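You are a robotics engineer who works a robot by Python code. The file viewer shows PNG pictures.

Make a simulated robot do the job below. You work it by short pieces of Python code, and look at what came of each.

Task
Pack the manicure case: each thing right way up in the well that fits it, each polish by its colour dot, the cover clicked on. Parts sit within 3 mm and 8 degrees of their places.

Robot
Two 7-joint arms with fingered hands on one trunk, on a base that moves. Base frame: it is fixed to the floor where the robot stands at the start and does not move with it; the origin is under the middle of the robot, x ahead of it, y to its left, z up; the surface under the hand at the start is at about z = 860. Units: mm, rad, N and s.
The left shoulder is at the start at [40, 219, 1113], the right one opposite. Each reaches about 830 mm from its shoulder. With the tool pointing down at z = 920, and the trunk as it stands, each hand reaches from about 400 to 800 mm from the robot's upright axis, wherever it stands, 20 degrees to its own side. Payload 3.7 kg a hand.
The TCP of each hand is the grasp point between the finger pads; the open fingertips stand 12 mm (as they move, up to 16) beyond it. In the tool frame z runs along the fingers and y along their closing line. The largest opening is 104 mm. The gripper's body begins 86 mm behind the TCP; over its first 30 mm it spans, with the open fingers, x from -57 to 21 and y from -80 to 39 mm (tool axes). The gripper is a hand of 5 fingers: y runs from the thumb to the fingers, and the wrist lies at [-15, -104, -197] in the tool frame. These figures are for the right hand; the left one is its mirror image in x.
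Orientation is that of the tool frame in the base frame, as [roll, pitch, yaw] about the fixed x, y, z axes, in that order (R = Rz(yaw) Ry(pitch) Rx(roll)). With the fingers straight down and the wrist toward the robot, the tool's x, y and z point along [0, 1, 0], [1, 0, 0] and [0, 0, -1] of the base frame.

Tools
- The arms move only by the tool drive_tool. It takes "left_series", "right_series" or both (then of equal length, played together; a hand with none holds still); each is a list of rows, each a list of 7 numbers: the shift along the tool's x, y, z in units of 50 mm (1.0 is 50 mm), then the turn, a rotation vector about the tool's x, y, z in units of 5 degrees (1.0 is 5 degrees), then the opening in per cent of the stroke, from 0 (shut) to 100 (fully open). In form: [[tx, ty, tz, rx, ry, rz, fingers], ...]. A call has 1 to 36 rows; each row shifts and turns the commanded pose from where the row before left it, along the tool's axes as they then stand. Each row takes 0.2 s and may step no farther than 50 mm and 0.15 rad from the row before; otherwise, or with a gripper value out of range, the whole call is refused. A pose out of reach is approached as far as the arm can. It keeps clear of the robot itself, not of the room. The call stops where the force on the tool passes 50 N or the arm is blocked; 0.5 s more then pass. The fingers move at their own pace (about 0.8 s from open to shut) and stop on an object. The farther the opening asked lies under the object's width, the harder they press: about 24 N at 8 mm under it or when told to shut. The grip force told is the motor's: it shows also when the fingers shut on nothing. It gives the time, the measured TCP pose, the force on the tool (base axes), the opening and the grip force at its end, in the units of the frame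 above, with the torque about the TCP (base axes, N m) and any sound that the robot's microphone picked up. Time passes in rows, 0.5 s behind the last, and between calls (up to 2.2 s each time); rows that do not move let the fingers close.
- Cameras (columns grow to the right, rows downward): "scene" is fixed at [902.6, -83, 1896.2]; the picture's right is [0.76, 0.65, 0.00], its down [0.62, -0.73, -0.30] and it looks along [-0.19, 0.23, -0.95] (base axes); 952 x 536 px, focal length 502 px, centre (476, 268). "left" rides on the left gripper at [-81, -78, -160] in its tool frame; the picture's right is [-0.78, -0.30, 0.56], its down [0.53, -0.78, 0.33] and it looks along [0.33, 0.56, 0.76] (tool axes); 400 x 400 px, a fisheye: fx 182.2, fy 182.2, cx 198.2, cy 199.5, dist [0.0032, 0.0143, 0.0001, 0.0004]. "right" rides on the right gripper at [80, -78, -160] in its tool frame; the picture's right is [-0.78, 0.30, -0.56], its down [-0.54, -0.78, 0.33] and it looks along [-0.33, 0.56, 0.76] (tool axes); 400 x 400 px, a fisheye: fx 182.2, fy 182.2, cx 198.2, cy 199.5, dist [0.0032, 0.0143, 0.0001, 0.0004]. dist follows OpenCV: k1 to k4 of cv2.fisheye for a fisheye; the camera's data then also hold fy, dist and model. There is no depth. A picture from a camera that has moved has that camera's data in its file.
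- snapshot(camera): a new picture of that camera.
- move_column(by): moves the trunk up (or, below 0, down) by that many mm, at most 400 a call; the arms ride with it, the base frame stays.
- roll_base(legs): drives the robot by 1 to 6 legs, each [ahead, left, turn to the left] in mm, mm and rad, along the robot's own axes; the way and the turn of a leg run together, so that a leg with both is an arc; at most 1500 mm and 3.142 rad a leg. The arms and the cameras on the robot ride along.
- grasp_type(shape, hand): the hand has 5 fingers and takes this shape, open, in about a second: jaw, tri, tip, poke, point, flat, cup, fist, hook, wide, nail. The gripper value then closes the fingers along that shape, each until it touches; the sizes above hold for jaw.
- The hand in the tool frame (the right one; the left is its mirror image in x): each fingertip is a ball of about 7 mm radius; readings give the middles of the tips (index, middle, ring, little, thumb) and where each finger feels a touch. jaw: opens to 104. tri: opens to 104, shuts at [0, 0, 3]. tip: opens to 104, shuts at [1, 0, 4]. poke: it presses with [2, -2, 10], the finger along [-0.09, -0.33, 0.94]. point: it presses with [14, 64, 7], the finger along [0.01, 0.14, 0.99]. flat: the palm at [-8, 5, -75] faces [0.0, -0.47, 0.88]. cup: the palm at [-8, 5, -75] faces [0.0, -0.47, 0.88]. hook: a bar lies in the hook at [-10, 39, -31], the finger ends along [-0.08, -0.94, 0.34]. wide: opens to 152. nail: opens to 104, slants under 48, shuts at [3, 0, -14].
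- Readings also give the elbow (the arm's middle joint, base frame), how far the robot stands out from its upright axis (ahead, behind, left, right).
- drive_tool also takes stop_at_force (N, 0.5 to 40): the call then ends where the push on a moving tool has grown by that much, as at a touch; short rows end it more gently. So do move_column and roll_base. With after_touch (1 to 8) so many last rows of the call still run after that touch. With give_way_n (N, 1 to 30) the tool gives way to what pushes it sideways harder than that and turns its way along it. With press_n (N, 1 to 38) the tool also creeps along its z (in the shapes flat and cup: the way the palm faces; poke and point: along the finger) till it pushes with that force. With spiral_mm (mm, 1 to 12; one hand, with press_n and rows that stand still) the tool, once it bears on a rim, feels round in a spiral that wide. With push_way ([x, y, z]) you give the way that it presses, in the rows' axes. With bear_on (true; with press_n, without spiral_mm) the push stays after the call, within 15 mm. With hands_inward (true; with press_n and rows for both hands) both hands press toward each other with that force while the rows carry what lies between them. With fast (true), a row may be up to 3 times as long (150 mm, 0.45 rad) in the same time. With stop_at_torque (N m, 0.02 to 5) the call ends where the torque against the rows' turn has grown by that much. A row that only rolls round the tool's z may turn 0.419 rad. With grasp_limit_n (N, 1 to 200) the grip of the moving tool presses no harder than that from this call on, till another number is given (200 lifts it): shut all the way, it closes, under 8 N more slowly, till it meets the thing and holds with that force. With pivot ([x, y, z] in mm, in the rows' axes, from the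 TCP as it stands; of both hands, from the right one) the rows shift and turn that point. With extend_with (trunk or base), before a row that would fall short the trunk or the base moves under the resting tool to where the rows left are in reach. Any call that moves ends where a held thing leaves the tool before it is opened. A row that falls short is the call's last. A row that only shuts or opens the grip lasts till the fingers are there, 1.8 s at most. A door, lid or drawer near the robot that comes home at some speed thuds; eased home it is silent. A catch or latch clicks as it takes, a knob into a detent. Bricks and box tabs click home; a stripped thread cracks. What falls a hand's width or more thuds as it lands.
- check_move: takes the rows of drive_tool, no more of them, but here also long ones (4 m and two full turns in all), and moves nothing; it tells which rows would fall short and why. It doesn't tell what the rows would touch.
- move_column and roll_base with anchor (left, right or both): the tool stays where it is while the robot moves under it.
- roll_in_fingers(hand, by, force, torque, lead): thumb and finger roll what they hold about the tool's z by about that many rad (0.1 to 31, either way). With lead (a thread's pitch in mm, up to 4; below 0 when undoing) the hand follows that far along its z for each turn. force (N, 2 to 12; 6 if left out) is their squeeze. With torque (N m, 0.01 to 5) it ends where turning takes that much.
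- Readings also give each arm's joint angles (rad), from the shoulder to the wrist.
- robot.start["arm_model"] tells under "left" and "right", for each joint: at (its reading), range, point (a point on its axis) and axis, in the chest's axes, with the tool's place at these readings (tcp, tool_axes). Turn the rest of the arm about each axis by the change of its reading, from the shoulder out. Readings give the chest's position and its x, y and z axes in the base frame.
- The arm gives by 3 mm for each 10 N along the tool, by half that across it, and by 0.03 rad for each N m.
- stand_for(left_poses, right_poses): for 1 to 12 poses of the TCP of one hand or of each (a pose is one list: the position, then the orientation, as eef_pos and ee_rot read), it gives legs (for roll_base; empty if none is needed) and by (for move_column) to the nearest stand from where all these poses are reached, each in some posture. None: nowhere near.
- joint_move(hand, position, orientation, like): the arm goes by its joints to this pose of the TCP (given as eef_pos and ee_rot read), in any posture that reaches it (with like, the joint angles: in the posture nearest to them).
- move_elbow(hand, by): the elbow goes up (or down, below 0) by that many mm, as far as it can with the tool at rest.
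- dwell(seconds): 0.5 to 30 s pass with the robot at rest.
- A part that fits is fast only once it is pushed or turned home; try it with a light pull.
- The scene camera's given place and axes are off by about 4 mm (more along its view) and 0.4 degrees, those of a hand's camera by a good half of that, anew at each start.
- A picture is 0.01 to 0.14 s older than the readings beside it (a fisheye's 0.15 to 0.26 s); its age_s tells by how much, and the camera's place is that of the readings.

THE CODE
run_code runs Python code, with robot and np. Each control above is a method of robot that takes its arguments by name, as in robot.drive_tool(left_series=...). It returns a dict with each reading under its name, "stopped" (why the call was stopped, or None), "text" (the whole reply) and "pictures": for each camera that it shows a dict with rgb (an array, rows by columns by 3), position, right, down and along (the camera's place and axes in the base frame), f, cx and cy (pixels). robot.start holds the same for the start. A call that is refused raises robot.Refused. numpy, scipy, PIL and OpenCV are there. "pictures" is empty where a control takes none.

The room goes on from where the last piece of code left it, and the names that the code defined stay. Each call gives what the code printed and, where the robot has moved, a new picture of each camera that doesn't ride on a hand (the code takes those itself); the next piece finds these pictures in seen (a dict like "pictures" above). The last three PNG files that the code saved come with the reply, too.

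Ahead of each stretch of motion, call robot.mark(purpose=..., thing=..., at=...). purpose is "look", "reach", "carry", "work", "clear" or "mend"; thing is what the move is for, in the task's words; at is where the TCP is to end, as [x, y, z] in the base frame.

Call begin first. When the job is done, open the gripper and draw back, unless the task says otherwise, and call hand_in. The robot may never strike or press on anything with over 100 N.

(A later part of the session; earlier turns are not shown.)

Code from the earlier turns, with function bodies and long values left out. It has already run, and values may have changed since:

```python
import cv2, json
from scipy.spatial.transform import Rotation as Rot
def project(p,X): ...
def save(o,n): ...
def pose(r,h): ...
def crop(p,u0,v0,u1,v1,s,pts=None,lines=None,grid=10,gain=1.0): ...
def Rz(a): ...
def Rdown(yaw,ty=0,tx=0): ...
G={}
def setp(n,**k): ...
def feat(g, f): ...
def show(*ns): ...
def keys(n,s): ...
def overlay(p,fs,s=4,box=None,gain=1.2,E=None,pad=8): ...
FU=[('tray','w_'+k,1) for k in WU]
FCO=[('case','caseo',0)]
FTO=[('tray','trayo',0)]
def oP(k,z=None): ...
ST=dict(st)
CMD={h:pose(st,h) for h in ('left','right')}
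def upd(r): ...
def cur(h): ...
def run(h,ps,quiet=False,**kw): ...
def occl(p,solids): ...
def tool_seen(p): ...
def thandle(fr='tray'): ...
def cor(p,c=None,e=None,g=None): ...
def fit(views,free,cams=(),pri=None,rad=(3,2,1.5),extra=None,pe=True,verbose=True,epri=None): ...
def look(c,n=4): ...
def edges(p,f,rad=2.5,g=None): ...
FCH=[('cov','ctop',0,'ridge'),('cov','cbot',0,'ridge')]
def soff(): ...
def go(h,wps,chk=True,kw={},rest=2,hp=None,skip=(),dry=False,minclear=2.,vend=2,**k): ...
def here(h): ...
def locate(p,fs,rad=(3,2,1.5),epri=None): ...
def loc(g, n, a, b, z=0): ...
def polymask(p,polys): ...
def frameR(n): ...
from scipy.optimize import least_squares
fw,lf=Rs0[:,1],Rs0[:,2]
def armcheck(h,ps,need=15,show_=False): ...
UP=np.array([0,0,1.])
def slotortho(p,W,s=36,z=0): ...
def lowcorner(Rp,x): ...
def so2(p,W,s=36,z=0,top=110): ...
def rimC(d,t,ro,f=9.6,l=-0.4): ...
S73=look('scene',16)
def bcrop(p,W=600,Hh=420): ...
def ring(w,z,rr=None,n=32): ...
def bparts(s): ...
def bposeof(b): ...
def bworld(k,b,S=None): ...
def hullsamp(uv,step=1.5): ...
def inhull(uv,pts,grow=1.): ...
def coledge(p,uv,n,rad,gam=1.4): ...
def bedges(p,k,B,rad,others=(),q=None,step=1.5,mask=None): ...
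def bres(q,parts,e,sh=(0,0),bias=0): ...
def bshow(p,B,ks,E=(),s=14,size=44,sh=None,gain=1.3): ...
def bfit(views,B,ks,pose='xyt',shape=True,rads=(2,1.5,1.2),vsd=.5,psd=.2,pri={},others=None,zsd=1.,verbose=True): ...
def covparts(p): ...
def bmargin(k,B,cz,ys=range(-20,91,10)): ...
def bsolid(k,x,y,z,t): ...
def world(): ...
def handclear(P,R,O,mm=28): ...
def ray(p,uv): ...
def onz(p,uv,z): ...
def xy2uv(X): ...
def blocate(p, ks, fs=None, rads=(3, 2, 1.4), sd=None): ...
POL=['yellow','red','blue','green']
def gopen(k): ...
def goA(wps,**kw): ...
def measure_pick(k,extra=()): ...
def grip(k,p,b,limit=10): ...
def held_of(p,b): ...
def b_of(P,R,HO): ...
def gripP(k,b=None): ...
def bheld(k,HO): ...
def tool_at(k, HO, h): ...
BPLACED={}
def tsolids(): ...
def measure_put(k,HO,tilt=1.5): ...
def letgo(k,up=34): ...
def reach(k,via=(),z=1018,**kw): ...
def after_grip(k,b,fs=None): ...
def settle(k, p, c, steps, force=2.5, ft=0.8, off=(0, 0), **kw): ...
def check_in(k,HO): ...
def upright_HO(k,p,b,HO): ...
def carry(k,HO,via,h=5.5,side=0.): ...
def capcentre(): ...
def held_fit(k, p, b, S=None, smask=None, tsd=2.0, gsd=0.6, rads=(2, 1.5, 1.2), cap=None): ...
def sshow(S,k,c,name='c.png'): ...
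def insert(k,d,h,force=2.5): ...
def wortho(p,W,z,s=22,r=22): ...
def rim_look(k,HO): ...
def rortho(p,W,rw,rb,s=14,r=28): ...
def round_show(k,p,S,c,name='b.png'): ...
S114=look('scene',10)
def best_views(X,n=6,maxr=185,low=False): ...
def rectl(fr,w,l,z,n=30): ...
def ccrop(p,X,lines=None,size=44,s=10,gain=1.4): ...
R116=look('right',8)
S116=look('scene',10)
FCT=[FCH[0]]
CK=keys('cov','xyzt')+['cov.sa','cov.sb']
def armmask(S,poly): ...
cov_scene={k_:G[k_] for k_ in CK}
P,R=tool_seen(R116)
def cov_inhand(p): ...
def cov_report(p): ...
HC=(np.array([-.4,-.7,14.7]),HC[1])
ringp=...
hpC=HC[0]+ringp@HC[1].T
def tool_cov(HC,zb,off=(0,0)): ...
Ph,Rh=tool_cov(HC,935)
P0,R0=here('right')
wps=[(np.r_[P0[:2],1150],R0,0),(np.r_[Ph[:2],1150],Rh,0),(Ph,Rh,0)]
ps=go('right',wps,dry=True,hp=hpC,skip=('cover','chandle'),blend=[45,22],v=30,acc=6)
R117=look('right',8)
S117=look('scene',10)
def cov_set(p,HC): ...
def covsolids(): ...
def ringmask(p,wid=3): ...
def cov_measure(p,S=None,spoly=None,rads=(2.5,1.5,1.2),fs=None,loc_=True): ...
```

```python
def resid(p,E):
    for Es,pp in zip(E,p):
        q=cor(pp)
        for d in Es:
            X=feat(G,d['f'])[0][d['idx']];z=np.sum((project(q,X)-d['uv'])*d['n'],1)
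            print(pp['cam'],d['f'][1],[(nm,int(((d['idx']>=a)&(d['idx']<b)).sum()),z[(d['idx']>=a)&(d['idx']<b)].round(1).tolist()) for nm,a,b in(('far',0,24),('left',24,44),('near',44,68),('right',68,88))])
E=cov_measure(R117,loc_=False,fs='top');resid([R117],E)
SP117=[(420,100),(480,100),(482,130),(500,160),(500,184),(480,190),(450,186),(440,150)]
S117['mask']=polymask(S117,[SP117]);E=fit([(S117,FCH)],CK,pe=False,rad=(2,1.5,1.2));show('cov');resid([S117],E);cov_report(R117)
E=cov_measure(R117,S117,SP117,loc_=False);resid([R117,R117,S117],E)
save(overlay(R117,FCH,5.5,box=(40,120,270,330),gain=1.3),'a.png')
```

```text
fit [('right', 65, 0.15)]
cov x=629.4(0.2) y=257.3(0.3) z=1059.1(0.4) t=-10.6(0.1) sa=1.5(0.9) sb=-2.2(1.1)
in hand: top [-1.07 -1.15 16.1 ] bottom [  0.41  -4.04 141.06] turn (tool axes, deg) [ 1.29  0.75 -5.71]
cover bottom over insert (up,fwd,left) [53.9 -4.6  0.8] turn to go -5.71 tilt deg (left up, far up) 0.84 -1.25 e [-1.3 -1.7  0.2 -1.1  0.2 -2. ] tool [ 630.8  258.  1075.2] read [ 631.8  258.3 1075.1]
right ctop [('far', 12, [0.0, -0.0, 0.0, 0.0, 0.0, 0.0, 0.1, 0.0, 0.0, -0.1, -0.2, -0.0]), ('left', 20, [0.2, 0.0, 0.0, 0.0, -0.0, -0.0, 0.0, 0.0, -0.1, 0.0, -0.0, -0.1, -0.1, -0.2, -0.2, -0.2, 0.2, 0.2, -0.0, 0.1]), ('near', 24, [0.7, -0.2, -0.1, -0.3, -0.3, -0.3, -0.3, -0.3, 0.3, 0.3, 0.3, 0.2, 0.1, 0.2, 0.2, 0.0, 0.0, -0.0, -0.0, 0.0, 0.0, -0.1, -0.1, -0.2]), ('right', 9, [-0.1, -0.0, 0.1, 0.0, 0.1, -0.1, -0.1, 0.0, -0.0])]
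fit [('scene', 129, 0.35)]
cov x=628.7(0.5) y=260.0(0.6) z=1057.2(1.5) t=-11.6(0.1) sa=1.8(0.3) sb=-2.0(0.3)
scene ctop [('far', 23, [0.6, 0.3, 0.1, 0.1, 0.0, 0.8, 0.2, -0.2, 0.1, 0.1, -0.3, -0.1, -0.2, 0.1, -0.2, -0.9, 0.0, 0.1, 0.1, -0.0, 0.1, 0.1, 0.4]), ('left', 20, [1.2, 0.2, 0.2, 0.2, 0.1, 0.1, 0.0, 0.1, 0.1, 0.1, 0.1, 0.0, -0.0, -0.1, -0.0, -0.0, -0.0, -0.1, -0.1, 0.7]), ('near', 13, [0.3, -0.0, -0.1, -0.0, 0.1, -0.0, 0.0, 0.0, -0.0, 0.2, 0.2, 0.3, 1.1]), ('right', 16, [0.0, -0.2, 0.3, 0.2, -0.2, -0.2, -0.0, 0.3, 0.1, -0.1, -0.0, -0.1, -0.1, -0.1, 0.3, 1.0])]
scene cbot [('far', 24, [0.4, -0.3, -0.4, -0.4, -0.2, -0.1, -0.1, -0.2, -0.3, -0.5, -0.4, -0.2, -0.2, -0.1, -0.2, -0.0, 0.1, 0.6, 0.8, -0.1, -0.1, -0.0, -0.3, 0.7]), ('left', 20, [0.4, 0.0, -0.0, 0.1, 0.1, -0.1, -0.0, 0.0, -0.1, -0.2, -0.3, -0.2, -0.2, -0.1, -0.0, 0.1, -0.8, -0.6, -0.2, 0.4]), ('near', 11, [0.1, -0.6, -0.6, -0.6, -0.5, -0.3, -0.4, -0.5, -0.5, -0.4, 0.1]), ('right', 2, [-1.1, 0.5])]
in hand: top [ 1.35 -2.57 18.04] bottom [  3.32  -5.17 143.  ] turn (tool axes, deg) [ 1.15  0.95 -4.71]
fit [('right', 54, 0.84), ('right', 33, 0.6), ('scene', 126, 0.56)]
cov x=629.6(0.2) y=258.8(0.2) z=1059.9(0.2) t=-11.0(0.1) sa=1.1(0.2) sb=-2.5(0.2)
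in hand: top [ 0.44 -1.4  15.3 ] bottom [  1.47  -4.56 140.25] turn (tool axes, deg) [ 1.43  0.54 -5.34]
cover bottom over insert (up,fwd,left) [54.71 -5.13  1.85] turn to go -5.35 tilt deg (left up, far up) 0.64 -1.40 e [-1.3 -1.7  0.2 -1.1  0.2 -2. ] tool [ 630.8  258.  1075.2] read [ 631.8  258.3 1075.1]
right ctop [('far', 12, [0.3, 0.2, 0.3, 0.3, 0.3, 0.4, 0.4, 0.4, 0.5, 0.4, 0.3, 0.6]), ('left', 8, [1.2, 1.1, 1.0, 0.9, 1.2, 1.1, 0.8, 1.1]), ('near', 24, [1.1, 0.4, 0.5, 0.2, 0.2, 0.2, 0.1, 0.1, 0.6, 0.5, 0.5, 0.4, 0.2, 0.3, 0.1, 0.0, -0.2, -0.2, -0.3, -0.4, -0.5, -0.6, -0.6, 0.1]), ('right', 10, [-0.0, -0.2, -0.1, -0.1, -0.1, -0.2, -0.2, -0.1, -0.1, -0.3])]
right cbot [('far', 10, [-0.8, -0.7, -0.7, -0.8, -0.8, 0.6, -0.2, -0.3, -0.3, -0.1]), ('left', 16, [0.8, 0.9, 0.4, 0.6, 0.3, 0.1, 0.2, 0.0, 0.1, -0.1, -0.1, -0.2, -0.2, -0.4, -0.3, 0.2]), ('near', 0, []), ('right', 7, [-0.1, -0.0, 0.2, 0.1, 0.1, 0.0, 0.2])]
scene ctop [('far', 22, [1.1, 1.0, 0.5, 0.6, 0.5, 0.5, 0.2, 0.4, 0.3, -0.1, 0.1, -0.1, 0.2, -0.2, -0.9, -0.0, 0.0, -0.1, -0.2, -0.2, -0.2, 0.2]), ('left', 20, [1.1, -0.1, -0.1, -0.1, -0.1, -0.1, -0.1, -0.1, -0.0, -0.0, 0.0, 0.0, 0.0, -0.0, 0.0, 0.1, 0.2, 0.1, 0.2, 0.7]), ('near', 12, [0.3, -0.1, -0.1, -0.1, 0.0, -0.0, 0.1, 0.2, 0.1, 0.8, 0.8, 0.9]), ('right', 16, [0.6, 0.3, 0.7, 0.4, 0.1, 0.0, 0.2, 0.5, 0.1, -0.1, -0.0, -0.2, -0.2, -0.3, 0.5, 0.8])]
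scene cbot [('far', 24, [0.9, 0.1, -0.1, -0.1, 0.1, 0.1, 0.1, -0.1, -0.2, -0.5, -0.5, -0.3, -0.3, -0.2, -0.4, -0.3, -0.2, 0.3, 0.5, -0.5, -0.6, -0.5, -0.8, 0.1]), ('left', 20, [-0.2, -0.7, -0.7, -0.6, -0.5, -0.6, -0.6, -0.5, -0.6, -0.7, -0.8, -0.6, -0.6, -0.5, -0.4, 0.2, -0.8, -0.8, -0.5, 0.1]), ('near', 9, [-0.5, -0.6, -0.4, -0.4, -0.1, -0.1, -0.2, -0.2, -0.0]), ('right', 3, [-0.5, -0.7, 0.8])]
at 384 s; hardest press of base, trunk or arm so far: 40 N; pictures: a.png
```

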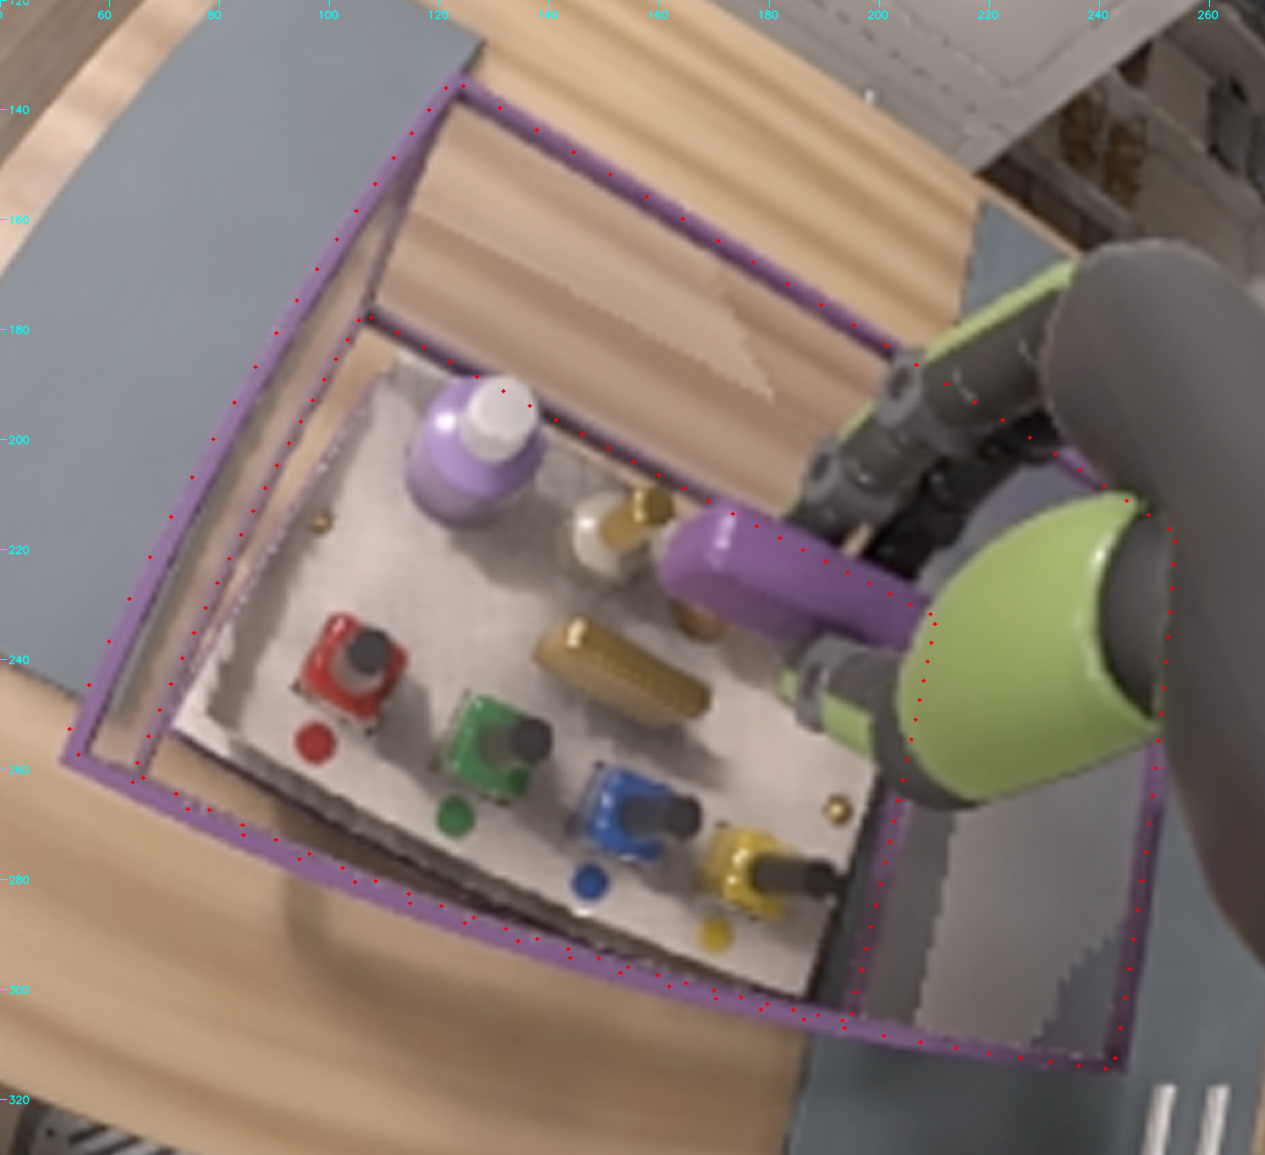

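```python
R118=look('right',8);S118=look('scene',10);print(R118.get('age_s'),S118.get('age_s'),ST['clock'])
S118['mask']=polymask(S118,[SP117]);E=fit([(S118,FCH)],CK,pe=False,rad=(4,2,1.5,1.2));show('cov');cs=dict((k_,G[k_]) for k_ in CK)
R118['e']=R117['e'].copy();fit([(R118,FCT)],CK,pe=False,rad=(5,3));E=cov_measure(R118,loc_=False,fs='top')
save(np.hstack([crop(cor(R117),40,120,270,330,3.8,gain=1.3),crop(cor(R118),40,120,270,330,3.8,gain=1.3)]),'a.png')
```

```text
0.191 0.029 384.4
fit [('scene', 130, 0.36)]
cov x=628.7(0.5) y=260.1(0.6) z=1057.2(1.5) t=-11.7(0.1) sa=1.8(0.3) sb=-1.9(0.3)
fit [('right', 65, 0.16)]
fit [('right', 65, 0.16)]
cov x=629.4(0.2) y=257.3(0.3) z=1059.1(0.4) t=-10.6(0.1) sa=1.5(0.8) sb=-2.2(1.1)
in hand: top [-1.09 -1.14 16.11] bottom [  0.42  -4.01 141.07] turn (tool axes, deg) [ 1.28  0.76 -5.71]
cover bottom over insert (up,fwd,left) [53.89 -4.58  0.82] turn to go -5.72 tilt deg (left up, far up) 0.85 -1.24 e [-1.3 -1.7  0.2 -1.1  0.2 -2. ] tool [ 630.8  258.  1075.2] read [ 631.8  258.3 1075.1]
at 384 s; hardest press of base, trunk or arm so far: 40 N; pictures: a.png
```

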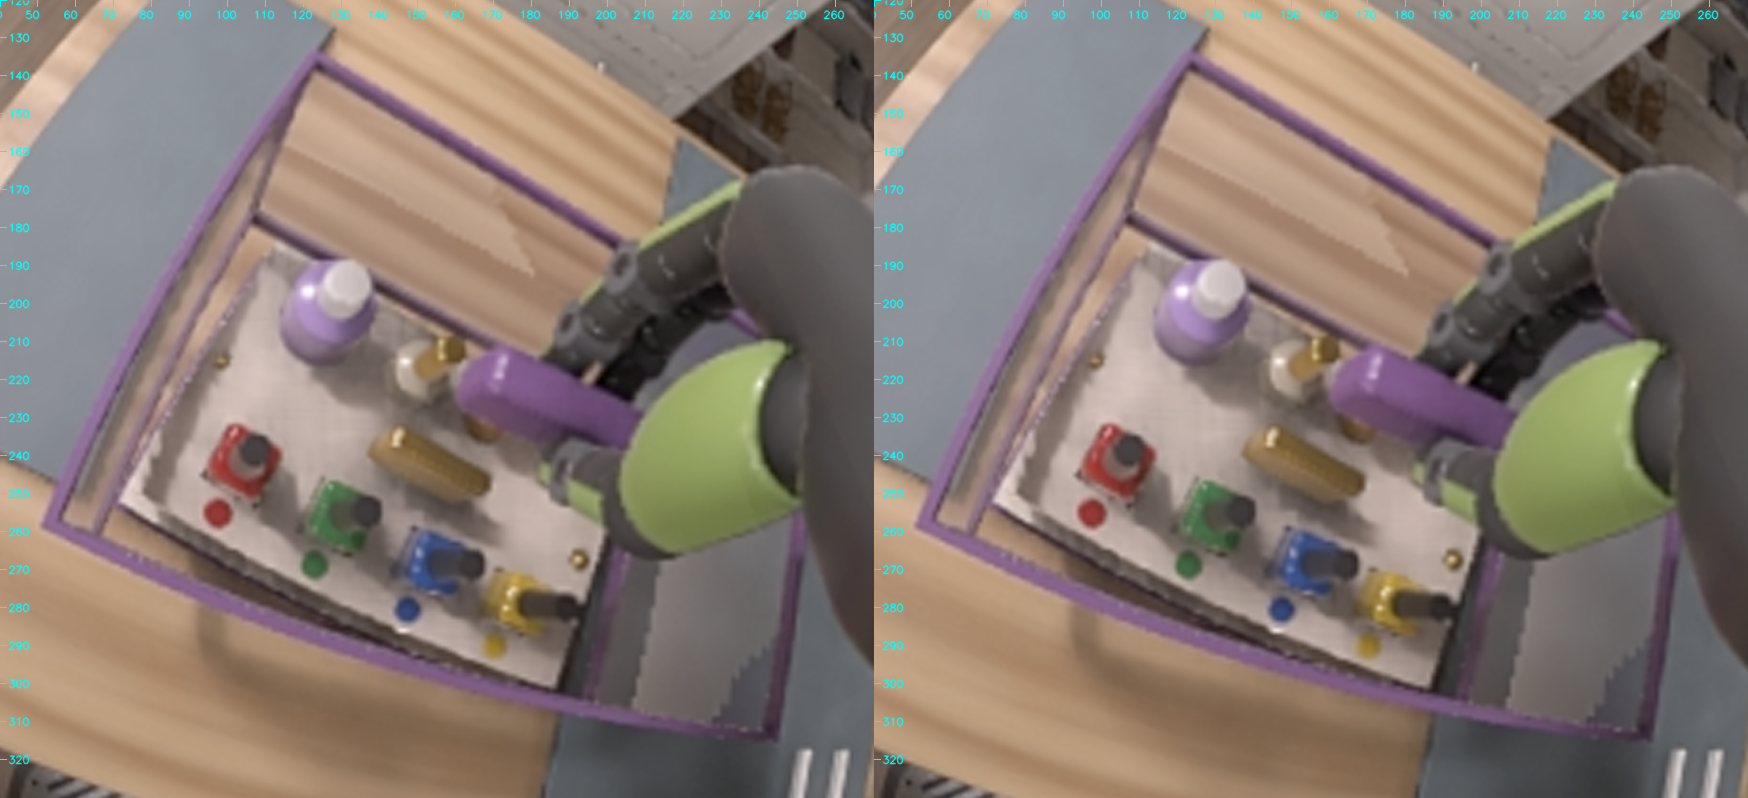

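```python
def quick(n=3):
    p=look('right',n);S=look('scene',n);S['mask']=polymask(S,[SP117]);g=dict((k_,G[k_]) for k_ in CK);out=[]
    for V,rad in(([(p,FCT)],(9,6,3,1.5)),([(S,FCH)],(7,4,2,1.5))):
        if V[0][0] is p: p['e']=R117['e'].copy()
        fit(V,CK,pe=False,rad=rad,verbose=False);out.append([round(G[k_],1) for k_ in CK])
    print('t=%.1f'%ST['clock'],'hand',out[0],'scene',out[1],'F',ST.get('right_mean force'),'touch',ST['right_touch']);return p,S
for i in range(3):
    upd(robot.dwell(seconds=0.5));p_,S_=quick()
save(np.hstack([overlay(p_,FCH,3,box=(20,90,320,390),gain=1.3),overlay(S_,FCH,5,box=(385,110,565,290),gain=1.3)]),'a.png')
```

```text
t=384.9 hand [np.float64(629.5), np.float64(257.4), np.float64(1059.1), np.float64(-11.5), np.float64(1.0), np.float64(-2.0)] scene [np.float64(628.8), np.float64(260.0), np.float64(1057.1), np.float64(-11.7), np.float64(1.5), np.float64(-2.1)] F [0.13, 0.37, -4.18] touch [[9.5, 5.6, 4.0], [-10.4, 7.9, 3.8], None, None, [-1.1, -8.5, 3.1]]
t=385.4 hand [np.float64(629.5), np.float64(257.8), np.float64(1059.2), np.float64(-12.2), np.float64(0.9), np.float64(-1.4)] scene [np.float64(629.1), np.float64(260.0), np.float64(1057.8), np.float64(-12.9), np.float64(1.7), np.float64(-1.8)] F [-0.1, 0.23, -4.12] touch [[8.6, 6.1, 4.0], [-10.1, 7.1, 3.6], None, None, [-1.3, -9.1, 3.3]]
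t=385.9 hand [np.float64(629.4), np.float64(258.0), np.float64(1059.0), np.float64(-12.7), np.float64(0.7), np.float64(-1.0)] scene [np.float64(629.0), np.float64(260.1), np.float64(1057.5), np.float64(-12.8), np.float64(1.7), np.float64(-1.8)] F [0.15, 0.04, -4.2] touch [[9.3, 5.9, 4.0], [-9.8, 7.2, 4.4], None, None, [-1.0, -9.2, 3.5]]
at 386 s; hardest press of base, trunk or arm so far: 40 N; pictures: scene, a.png
```

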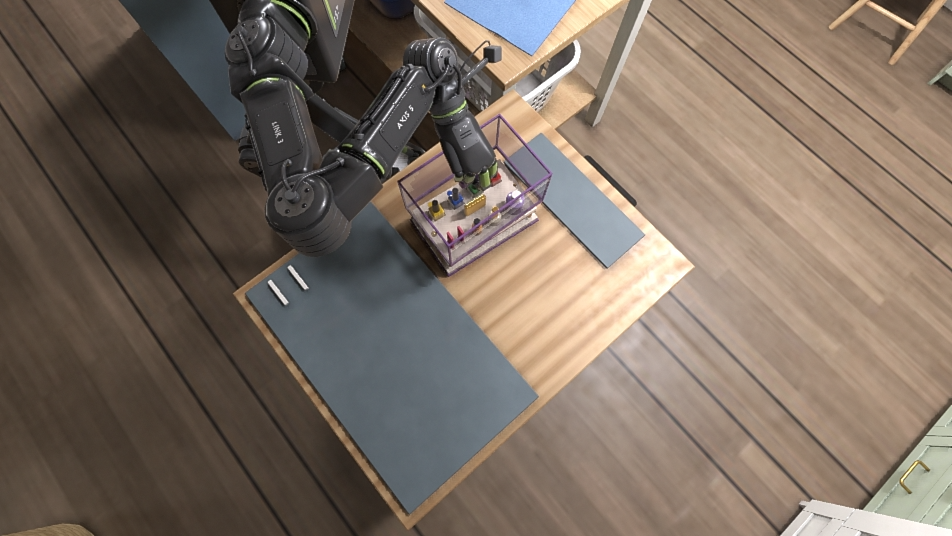

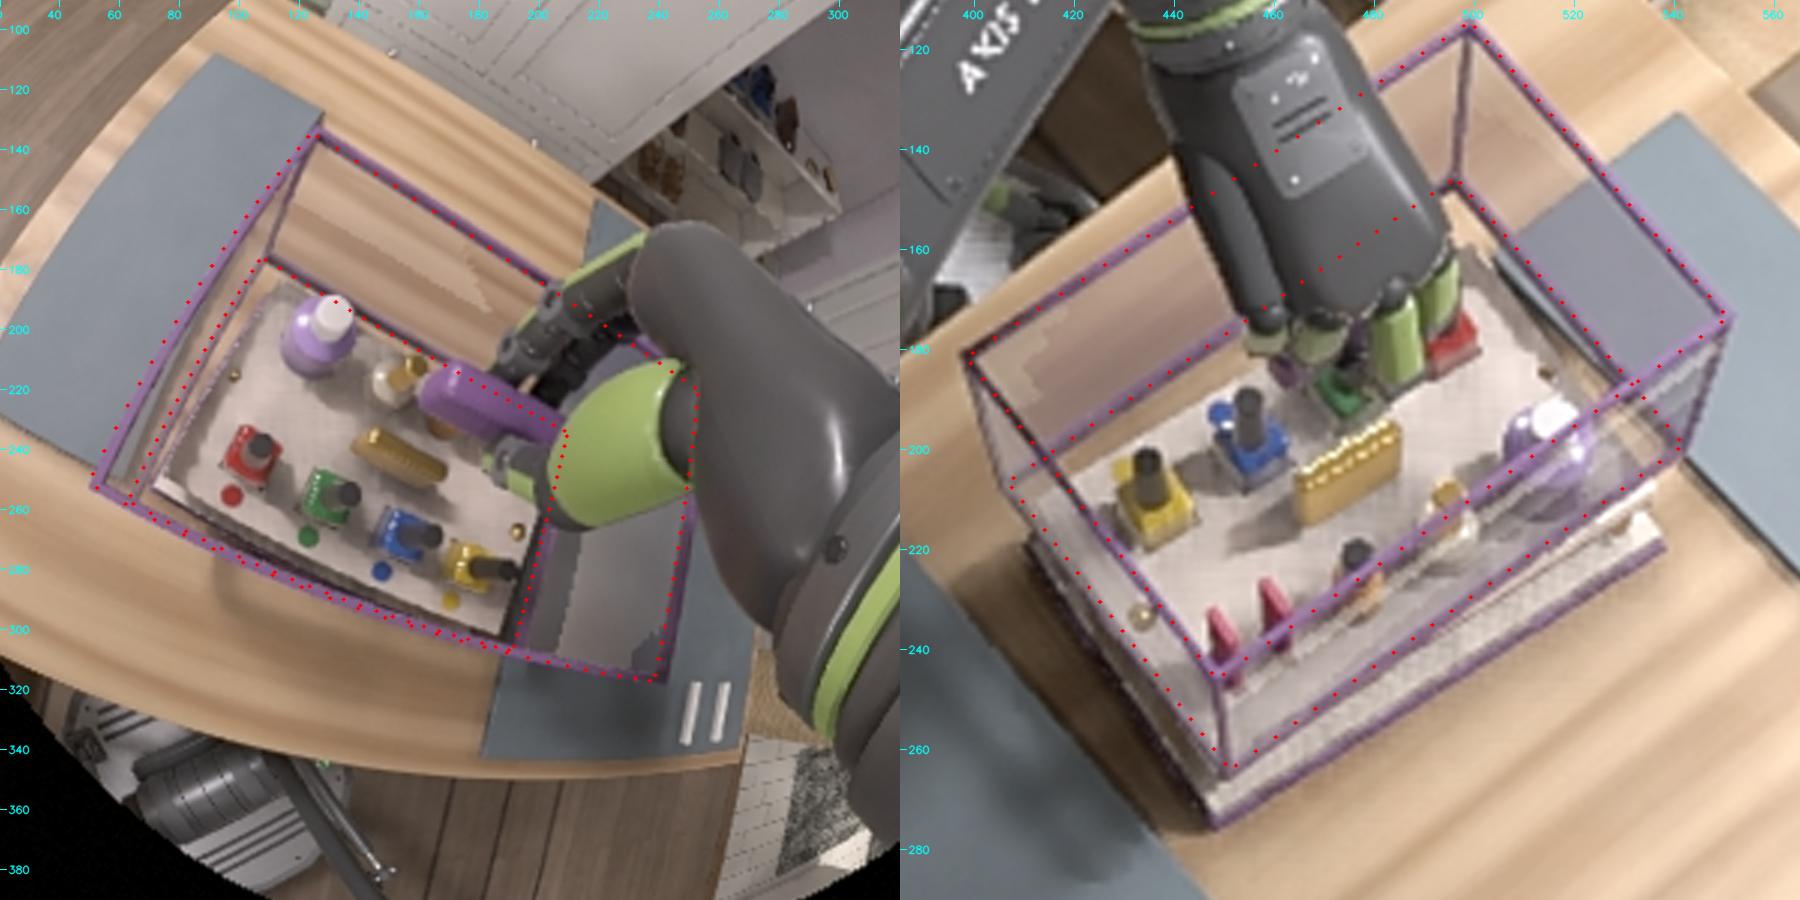

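```python
def quick(n=3):
    p=look('right',n);S=look('scene',n);S['mask']=polymask(S,[SP117]);out=[]
    for V,rad in(([(p,FCT)],(7,5,3,1.5)),([(S,FCH)],(5,3,2,1.5))):
        if V[0][0] is p: p['e']=R117['e'].copy()
        fit(V,CK,pe=False,rad=rad,verbose=False);out.append([round(float(G[k_]),1) for k_ in CK])
    print('t=%.1f'%ST['clock'],'hand',out[0],'scene',out[1],'grip',ST['right_gripper_force'],'tips',[ST['right_fingertips'][i] for i in(0,1,4)]);return p,S
for i in range(3):
    upd(robot.dwell(seconds=1.0));p_,S_=quick()
```

```text
t=386.9 hand [629.5, 258.3, 1058.9, -13.6, 0.3, -0.6] scene [629.4, 261.0, 1057.7, -18.0, 1.0, -1.0] grip 23.6 tips [[11.0, 10.3, 3.7], [-9.2, 10.8, 3.2], [1.9, -14.1, 2.8]]
t=387.9 hand [630.0, 259.7, 1059.0, -16.0, 1.2, -0.1] scene [629.7, 261.5, 1058.0, -16.4, 1.6, -1.0] grip 24.1 tips [[9.2, 11.1, 3.9], [-5.5, 10.4, 2.5], [1.9, -14.1, 2.8]]
t=388.9 hand [629.9, 259.6, 1059.0, -16.2, 0.7, -0.2] scene [629.1, 260.9, 1057.3, -17.8, 1.5, -2.0] grip 24.4 tips [[10.2, 11.2, 4.3], [-10.8, 9.7, 2.4], [1.9, -14.1, 2.8]]
at 389 s; hardest press of base, trunk or arm so far: 40 N; pictures: scene
```

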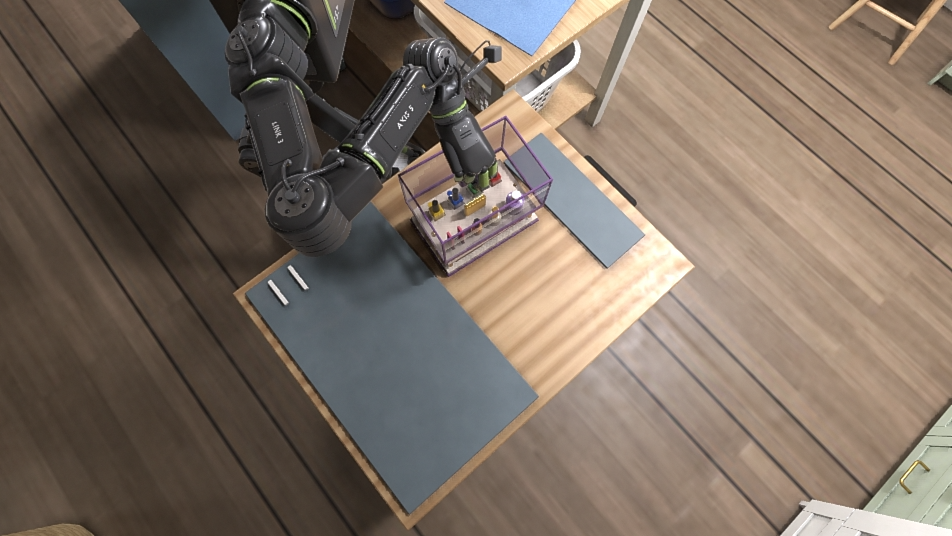

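```python
CMD['right']=cur('right');r=run('right',[(*CMD['right'],0)]*3,grasp_limit_n=14)
p_,S_=quick()
for s in(0.7,0.6):
    upd(robot.dwell(seconds=s));p_,S_=quick()
```

```text
right t=390.0 P [ 631.6  260.7 1075.7] yaw -16.5 err [ 0.  -0.1  0. ] [ 0.05 -0.02 -0.11] F [0.4, 0.6, -4.1] open 10.2 grip 14.6 | stopped: None
    left_mean force: [-0.18, 0.32, -0.13]
    right_mean force: [0.02, 0.16, -4.14]
    right_touch: [[9.8, 6.4, 4.4], [-10.4, 6.9, 4.8], -, -, [0.0, -9.6, 3.3]]
    right joints allow a turn about the tool's z of: [1.222, -4.712]
    hardest press of base, trunk or arm so far: 40 N
    stops so far: 1
t=390.0 hand [629.7, 258.9, 1058.8, -16.5, -0.3, -0.3] scene [629.0, 261.8, 1056.3, -15.7, 4.5, -2.7] grip 14.6 tips [[8.8, 11.3, 4.4], [-9.4, 12.6, 3.7], [-0.1, -14.3, 3.0]]
t=390.7 hand [629.6, 259.0, 1058.7, -16.3, 1.9, -1.9] scene [629.2, 261.1, 1056.9, -16.5, 1.5, -3.1] grip 14.2 tips [[8.8, 11.3, 4.4], [-9.4, 12.6, 3.7], [-0.1, -14.3, 3.0]]
t=391.3 hand [629.7, 259.0, 1058.4, -15.5, 0.6, -1.2] scene [629.2, 261.1, 1057.2, -15.7, 2.6, -2.5] grip 14.1 tips [[8.8, 11.3, 4.4], [-9.1, 11.4, 3.7], [0.9, -14.8, 3.1]]
at 391 s; hardest press of base, trunk or arm so far: 40 N; pictures: scene
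```

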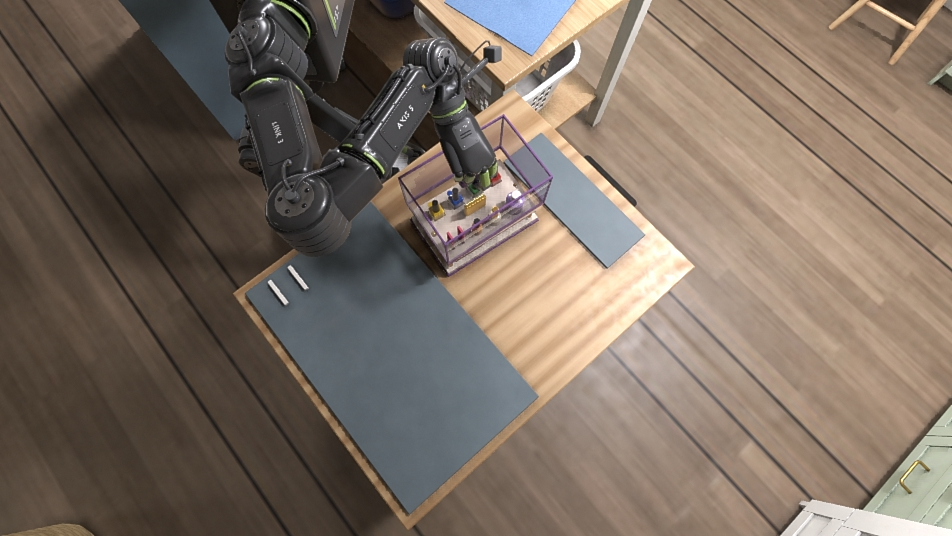

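```python
def quick(n=3,e=None,verbose=True):
    p=look('right',n);S=look('scene',n);S['mask']=polymask(S,[SP117]);p['e']=(R117['e'] if e is None else e).copy()
    fit([(p,FCT)],CK,pe=False,rad=(6,4,2),verbose=False);q=cor(p)
    m=np.zeros((400,400),np.uint8);cv2.fillConvexPoly(m,cv2.convexHull(project(q,covsolids()[0]).round().astype(np.int32)),1);p['mask0']=p['mask'].copy();p['mask']=p['mask']|cv2.dilate(m,np.ones((5,5),np.uint8))
    pb=dict(p);mb=np.zeros((400,400),np.uint8);cv2.polylines(mb,[project(q,rectl('cov',236,157,-1.5)).round().astype(np.int32)],True,1,11)
    for X in tsolids(): cv2.fillConvexPoly(mb,cv2.convexHull(project(q,X).round().astype(np.int32)),1)
    pb['mask']=p['mask']|mb;out=[]
    for V,rad in(([(p,FCT),(pb,[FCH[1]])],(3,2,1.3)),([(S,FCH)],(4,2.5,1.5))):
        fit(V,CK,pe=False,rad=rad,verbose=False);d=(oP('cov')+frameR('cov')@[0,0,-125]-oP('case'))@np.c_[UP,fw,lf];out.append(np.r_[d,G['cov.t']-G['case.t'],G['cov.sa']*.573,G['cov.sb']*.573].round(1).tolist())
        if V[0][0] is p: gh={k_:G[k_] for k_ in CK}
    G.update(gh);print('t=%.1f (up,fwd,left,yaw,left up,far up)'%ST['clock'],'hand',out[0],'scene',out[1],'grip',ST['right_gripper_force']);return p,S
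p_,S_=quick()
for s in(0.7,0.55,0.6):
    upd(robot.dwell(seconds=s));p_,S_=quick()
save(np.hstack([overlay(p_,FCH,3,box=(20,90,320,390),gain=1.3),overlay(S_,FCH,5,box=(385,110,565,290),gain=1.3)]),'a.png')
```

```text
t=391.3 (up,fwd,left,yaw,left up,far up) hand [53.9, -4.1, 2.9, 1.0, 1.1, -1.0] scene [52.1, -6.1, 6.1, 0.6, 1.5, -1.4] grip 14.1
t=392.0 (up,fwd,left,yaw,left up,far up) hand [53.8, -4.4, 3.8, 0.8, 1.5, -1.1] scene [52.0, -6.1, 5.5, 0.7, 1.3, -1.4] grip 14.3
t=392.6 (up,fwd,left,yaw,left up,far up) hand [53.9, -4.3, 3.4, 0.8, 1.3, -1.1] scene [51.7, -6.2, 6.0, 0.7, 1.4, -1.4] grip 13.5
t=393.2 (up,fwd,left,yaw,left up,far up) hand [53.8, -4.2, 3.5, 1.1, 1.4, -1.0] scene [51.7, -6.2, 5.7, 2.4, 1.5, -1.3] grip 14.0
at 393 s; hardest press of base, trunk or arm so far: 40 N; pictures: scene, a.png
```

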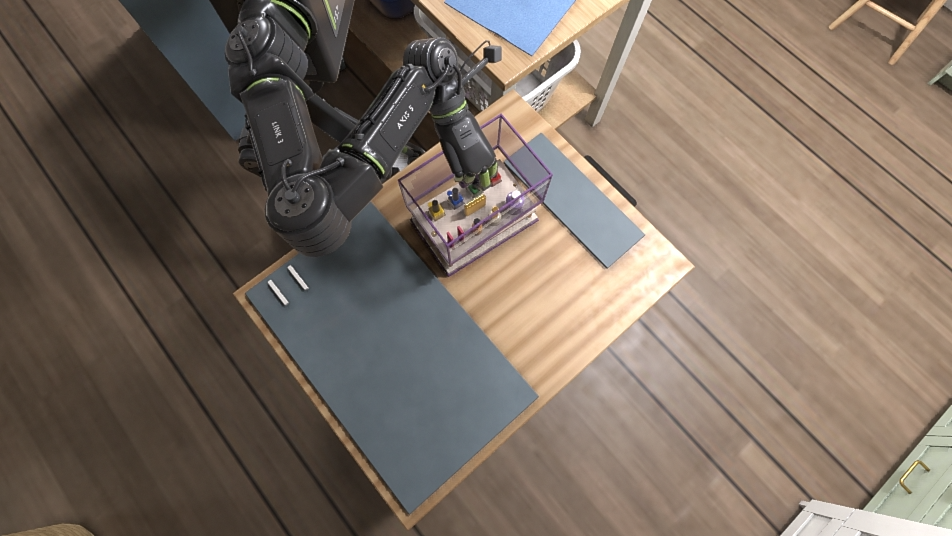

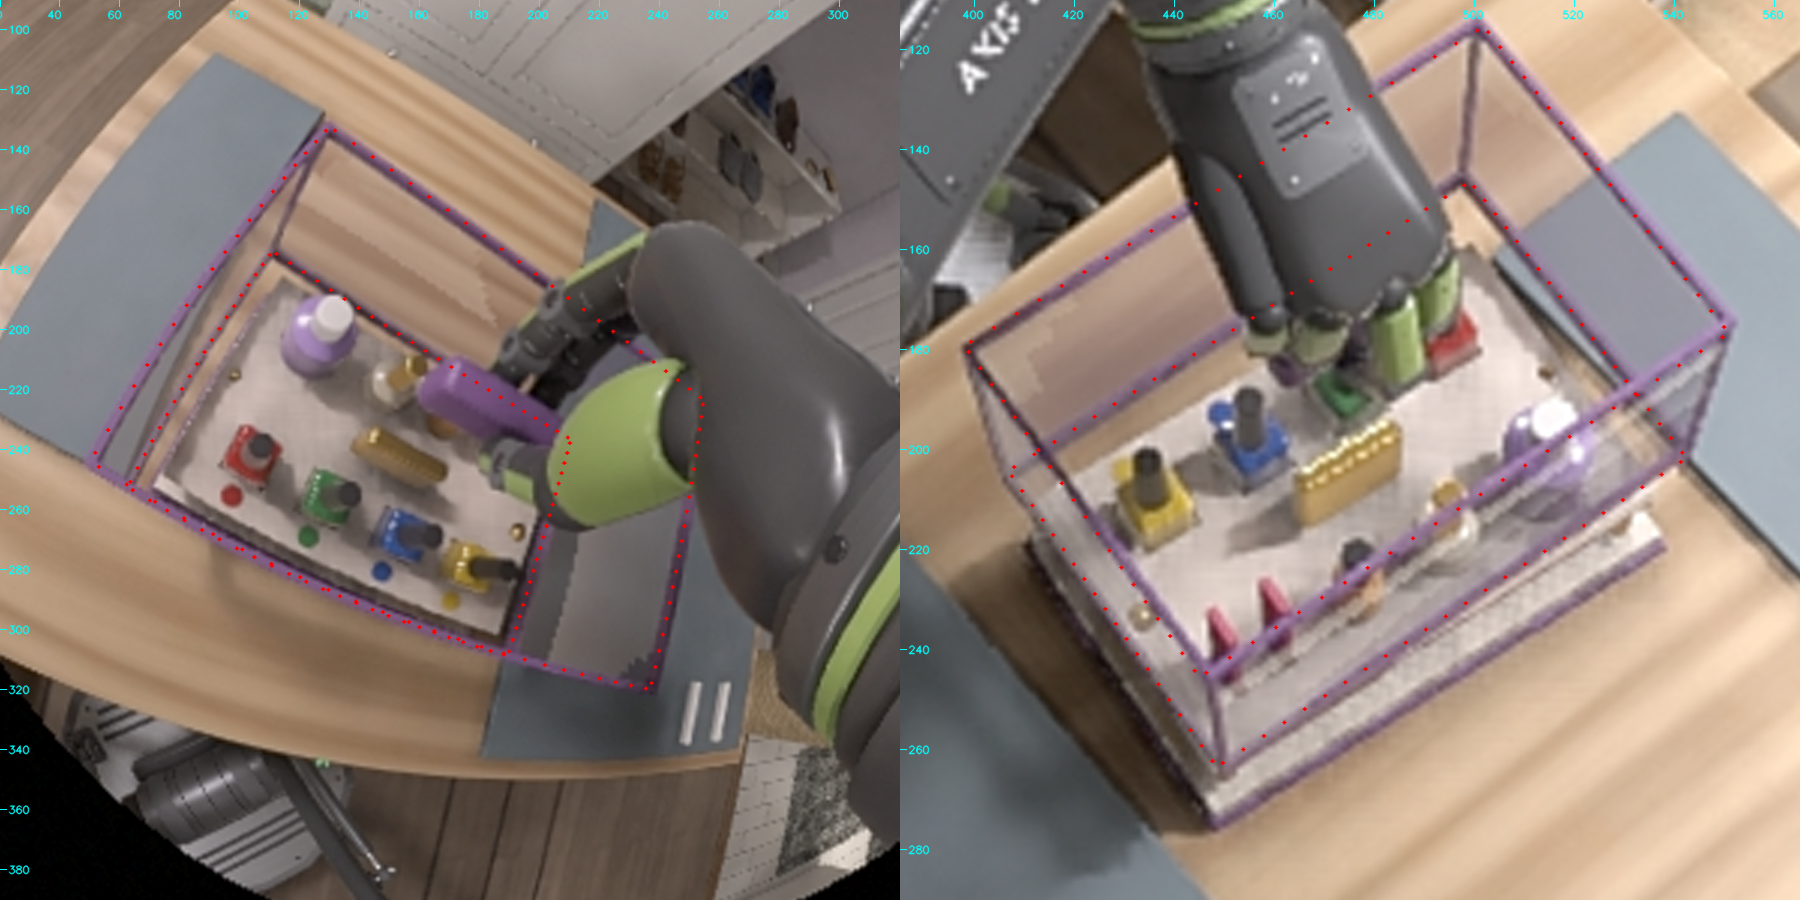

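```python
def blobc(p,uv,r):
    # centre of a coloured dot on white
    u0,v0=int(round(uv[0])),int(round(uv[1]));n=int(np.ceil(r+2.5));im=(p['rgb'][v0-n:v0+n+1,u0-n:u0+n+1]/255.)**1.6;V,U=np.mgrid[v0-n:v0+n+1,u0-n:u0+n+1]+.0;c=np.array(uv,float)
    for it in range(4):
        d=np.hypot(U+OFFP-c[0],V+OFFP-c[1]);ring_=(d>r+1.2)&(d<r+2.5);bg=np.median(im[ring_],0);core=im[d<max(r-1.5,1.)].mean(0);a=np.clip(((im-bg)@(core-bg))/((core-bg)@(core-bg)),0,1);a=np.where(a<.2,0,a)*(d<r+1.6);c=np.array([(a*U).sum(),(a*V).sum()])/a.sum()+OFFP
    return c,np.sqrt(a.sum()/np.pi)
```

```text
at 393 s; hardest press of base, trunk or arm so far: 40 N; pictures: none, as the robot has not moved
```

```python
OFFP=0.
DOT={k:np.array([G['w_'+k+'.a'],59.]) for k in POL};obs={k:[] for k in POL}
for nm in ['S73','R34','R35','R36','R37','R38','R77','R78','R79','R82','R83','R106','R107','R111','R112']:
    p=globals().get(nm)
    if p is None or nm in('R34','R35','R36','R37'): continue
    q=cor(p)
    for k in POL:
        X=loc(G,'tray',*DOT[k]);uv=project(q,X);r=5.5*np.linalg.norm(project(q,X+fw*.5)-project(q,X-fw*.5))*.5+5.5*np.linalg.norm(project(q,X+lf*.5)-project(q,X-lf*.5))*.5
        if uv.min()<12 or (nm[0]=='R' and (uv.max()>388 or np.hypot(*(uv-200))>190 or p['mask'][int(uv[1]),int(uv[0])])): continue
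        if any(inhull(project(q,Xs),[uv],r+1)[0] for Xs in [thandle()]+([Y for n in POL for Y in bworld(n,BPLACED[n])] if int(nm[1:])>100 else [])): continue
        c,rr=blobc(p,uv,r);Y=onz(p,c,G['tray.z']+.2)-oP('tray');ab=np.array([-Y@lf,-Y@fw]);obs[k].append(np.r_[ab,rr/r*11]);
for k in POL: o=np.array(obs[k]);print(k,len(o),'median',np.median(o,0).round(2),'well a',round(G['w_'+k+'.a'],2),'\n',o.round(1).tolist())
```

```text
yellow 11 median [72.88 59.79 12.49] well a 72.32 
 [[72.7, 59.8, 12.0], [73.5, 59.4, 12.1], [72.9, 60.0, 12.5], [72.9, 60.0, 12.5], [72.9, 60.1, 12.5], [72.8, 60.0, 12.5], [72.8, 59.9, 12.5], [73.0, 57.9, 13.0], [72.4, 56.5, 13.3], [73.1, 52.9, 12.4], [72.5, 53.0, 12.9]]
red 11 median [-71.12  59.72  12.89] well a -71.33 
 [[-71.1, 59.7, 11.9], [-71.2, 59.8, 12.7], [-71.1, 59.8, 12.9], [-71.2, 59.8, 12.9], [-71.2, 59.7, 13.0], [-71.2, 59.7, 12.8], [-71.2, 59.7, 12.7], [-70.1, 58.3, 13.4], [-69.8, 58.4, 13.2], [-70.7, 59.3, 13.0], [-70.6, 59.5, 12.9]]
blue 11 median [24.83 59.83 12.74] well a 24.45 
 [[24.8, 59.7, 12.1], [24.6, 59.9, 12.7], [24.8, 59.9, 12.7], [24.9, 60.0, 12.7], [24.8, 59.9, 12.7], [24.8, 59.8, 12.7], [24.8, 59.8, 12.8], [26.0, 58.7, 12.5], [25.8, 58.3, 12.8], [24.8, 58.5, 13.2], [24.8, 58.8, 13.3]]
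green 11 median [-23.13  59.74  12.77] well a -23.39 
 [[-23.1, 59.6, 12.1], [-23.3, 59.8, 12.6], [-23.2, 59.8, 12.8], [-23.2, 59.8, 12.6], [-23.2, 59.9, 12.8], [-23.2, 59.8, 12.7], [-23.1, 59.7, 12.8], [-22.3, 58.7, 12.8], [-22.6, 58.6, 12.9], [-23.1, 58.8, 12.9], [-23.0, 58.7, 13.3]]
at 393 s; hardest press of base, trunk or arm so far: 40 N; pictures: none, as the robot has not moved
```

```python
for k,a in zip(('red','green','blue','yellow'),(-71.15,-23.15,24.82,72.85)): setp('d_'+k,a=a,b=59.8,w=12.4)
FD=[('tray','d_'+k,1) for k in POL];FP=[f for f in FU if f[1] in('w_big','w_small')];print(FU)
g0=dict(G)
for S in(S73,S114):
    S=dict(S);occl(S,tsolids() if S['rgb'] is S114['rgb'] else [thandle()])
    if S['rgb'] is S114['rgb']: S['mask2']=S['mask2']|polymask(S,[[(480,140),(550,140),(550,205),(500,200),(488,165)]])
    else: S['mask2']=S['mask2']|polymask(S,[[(390,225),(445,228),(447,280),(390,280)]])
    fit([(S,FTO+FP)],keys('tray','xyt'),verbose=False,rad=(2,1.3));show('tray');G.update(g0)
def dlocate(p,verbose=True):
    X0=cov_inhand(p);p.setdefault('mask0',p['mask'].copy());p['mask']=p['mask0'];occl(p,tsolids()+covsolids());p['mask2']=p['mask2']|ringmask(p,5);h='right';Pr=pose(p['st'],h)[0]+soff()+[-1.1,1.0,.8];e=p.get('e',np.zeros(6)).copy()
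    for rad in(2.5,1.5,1.2):
        p['e']=e;q=cor(p);F=[edges(p,f,rad) for f in FTO+FP];F=[(feat(G,d['f'])[0][d['idx']],d) for d in F if len(d['idx'])];D=[]
        for k in POL:
            X=loc(G,'tray',G['d_'+k+'.a'],G['d_'+k+'.b']);uv=project(q,X);r=6.2*(np.linalg.norm(project(q,X+fw*.5)-project(q,X-fw*.5))+np.linalg.norm(project(q,X+lf*.5)-project(q,X-lf*.5)))/2;D.append((X,blobc(p,uv,r)[0]))
        def rs(e,parts=False):
            q=cor(p,e=e);a=[np.sum((project(q,X)-d['uv'])*d['n'],1)/d['sig']/1.5 for X,d in F];b=np.concatenate([(project(q,X)-c)/.12 for X,c in D])
            if parts: return a,b*.12
            return np.concatenate(a+[b,e/np.array([2.5,2.5,2.5,3,3,3]),(tool_seen(dict(p,e=e))[0]-Pr)/1.0])
        e=least_squares(rs,e,loss='soft_l1').x
    p['e']=e;cov_set(p,X0);a,b=rs(e,True)
    if verbose: print('e',e.round(1),'tool',tool_seen(p)[0].round(1),'read',here('right')[0].round(1),'dots',b.round(2),'edges',[(d['f'][1],len(z),np.median(abs(z)).round(2)) for z,(X,d) in zip(a,F)])
    return e
R119=p_;S119=S_;dlocate(R119)
R119,S119=quick(6,e=R119['e'])
save(overlay(R119,FTO+FP+FD,7,box=(55,175,215,315),gain=1.3),'a.png')
```

```text
[('tray', 'w_yellow', 1), ('tray', 'w_blue', 1), ('tray', 'w_green', 1), ('tray', 'w_red', 1), ('tray', 'w_oil', 1), ('tray', 'w_base', 1), ('tray', 'w_remover', 1), ('tray', 'w_slot1', 1), ('tray', 'w_slot2', 1), ('tray', 'w_big', 1), ('tray', 'w_small', 1)]
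tray x=632.2(0.2) y=257.7(0.2) z=924.3(0.2) t=163.7(0.1) sa=0.0(0.2) sb=0.0(0.3)
tray x=631.8(0.2) y=255.8(0.4) z=924.3(0.2) t=163.7(0.2) sa=0.0(0.2) sb=0.0(0.3)
e [-7.  -0.1 12.4 -1.   0.4 -5.1] tool [ 628.3  259.4 1077.4] read [ 631.9  258.2 1075.1] dots [-0.62  2.44 -0.23  0.01 -0.03  0.32  0.07  0.5 ] edges [('trayo', 23, np.float64(1.28)), ('w_big', 1, np.float64(1.99)), ('w_small', 10, np.float64(0.82))]
t=393.2 (up,fwd,left,yaw,left up,far up) hand [55.9, -6.8, 4.5, 0.3, 1.7, -1.0] scene [51.7, -6.2, 5.7, 2.4, 1.5, -1.3] grip 14.0
at 393 s; hardest press of base, trunk or arm so far: 40 N; pictures: a.png
```

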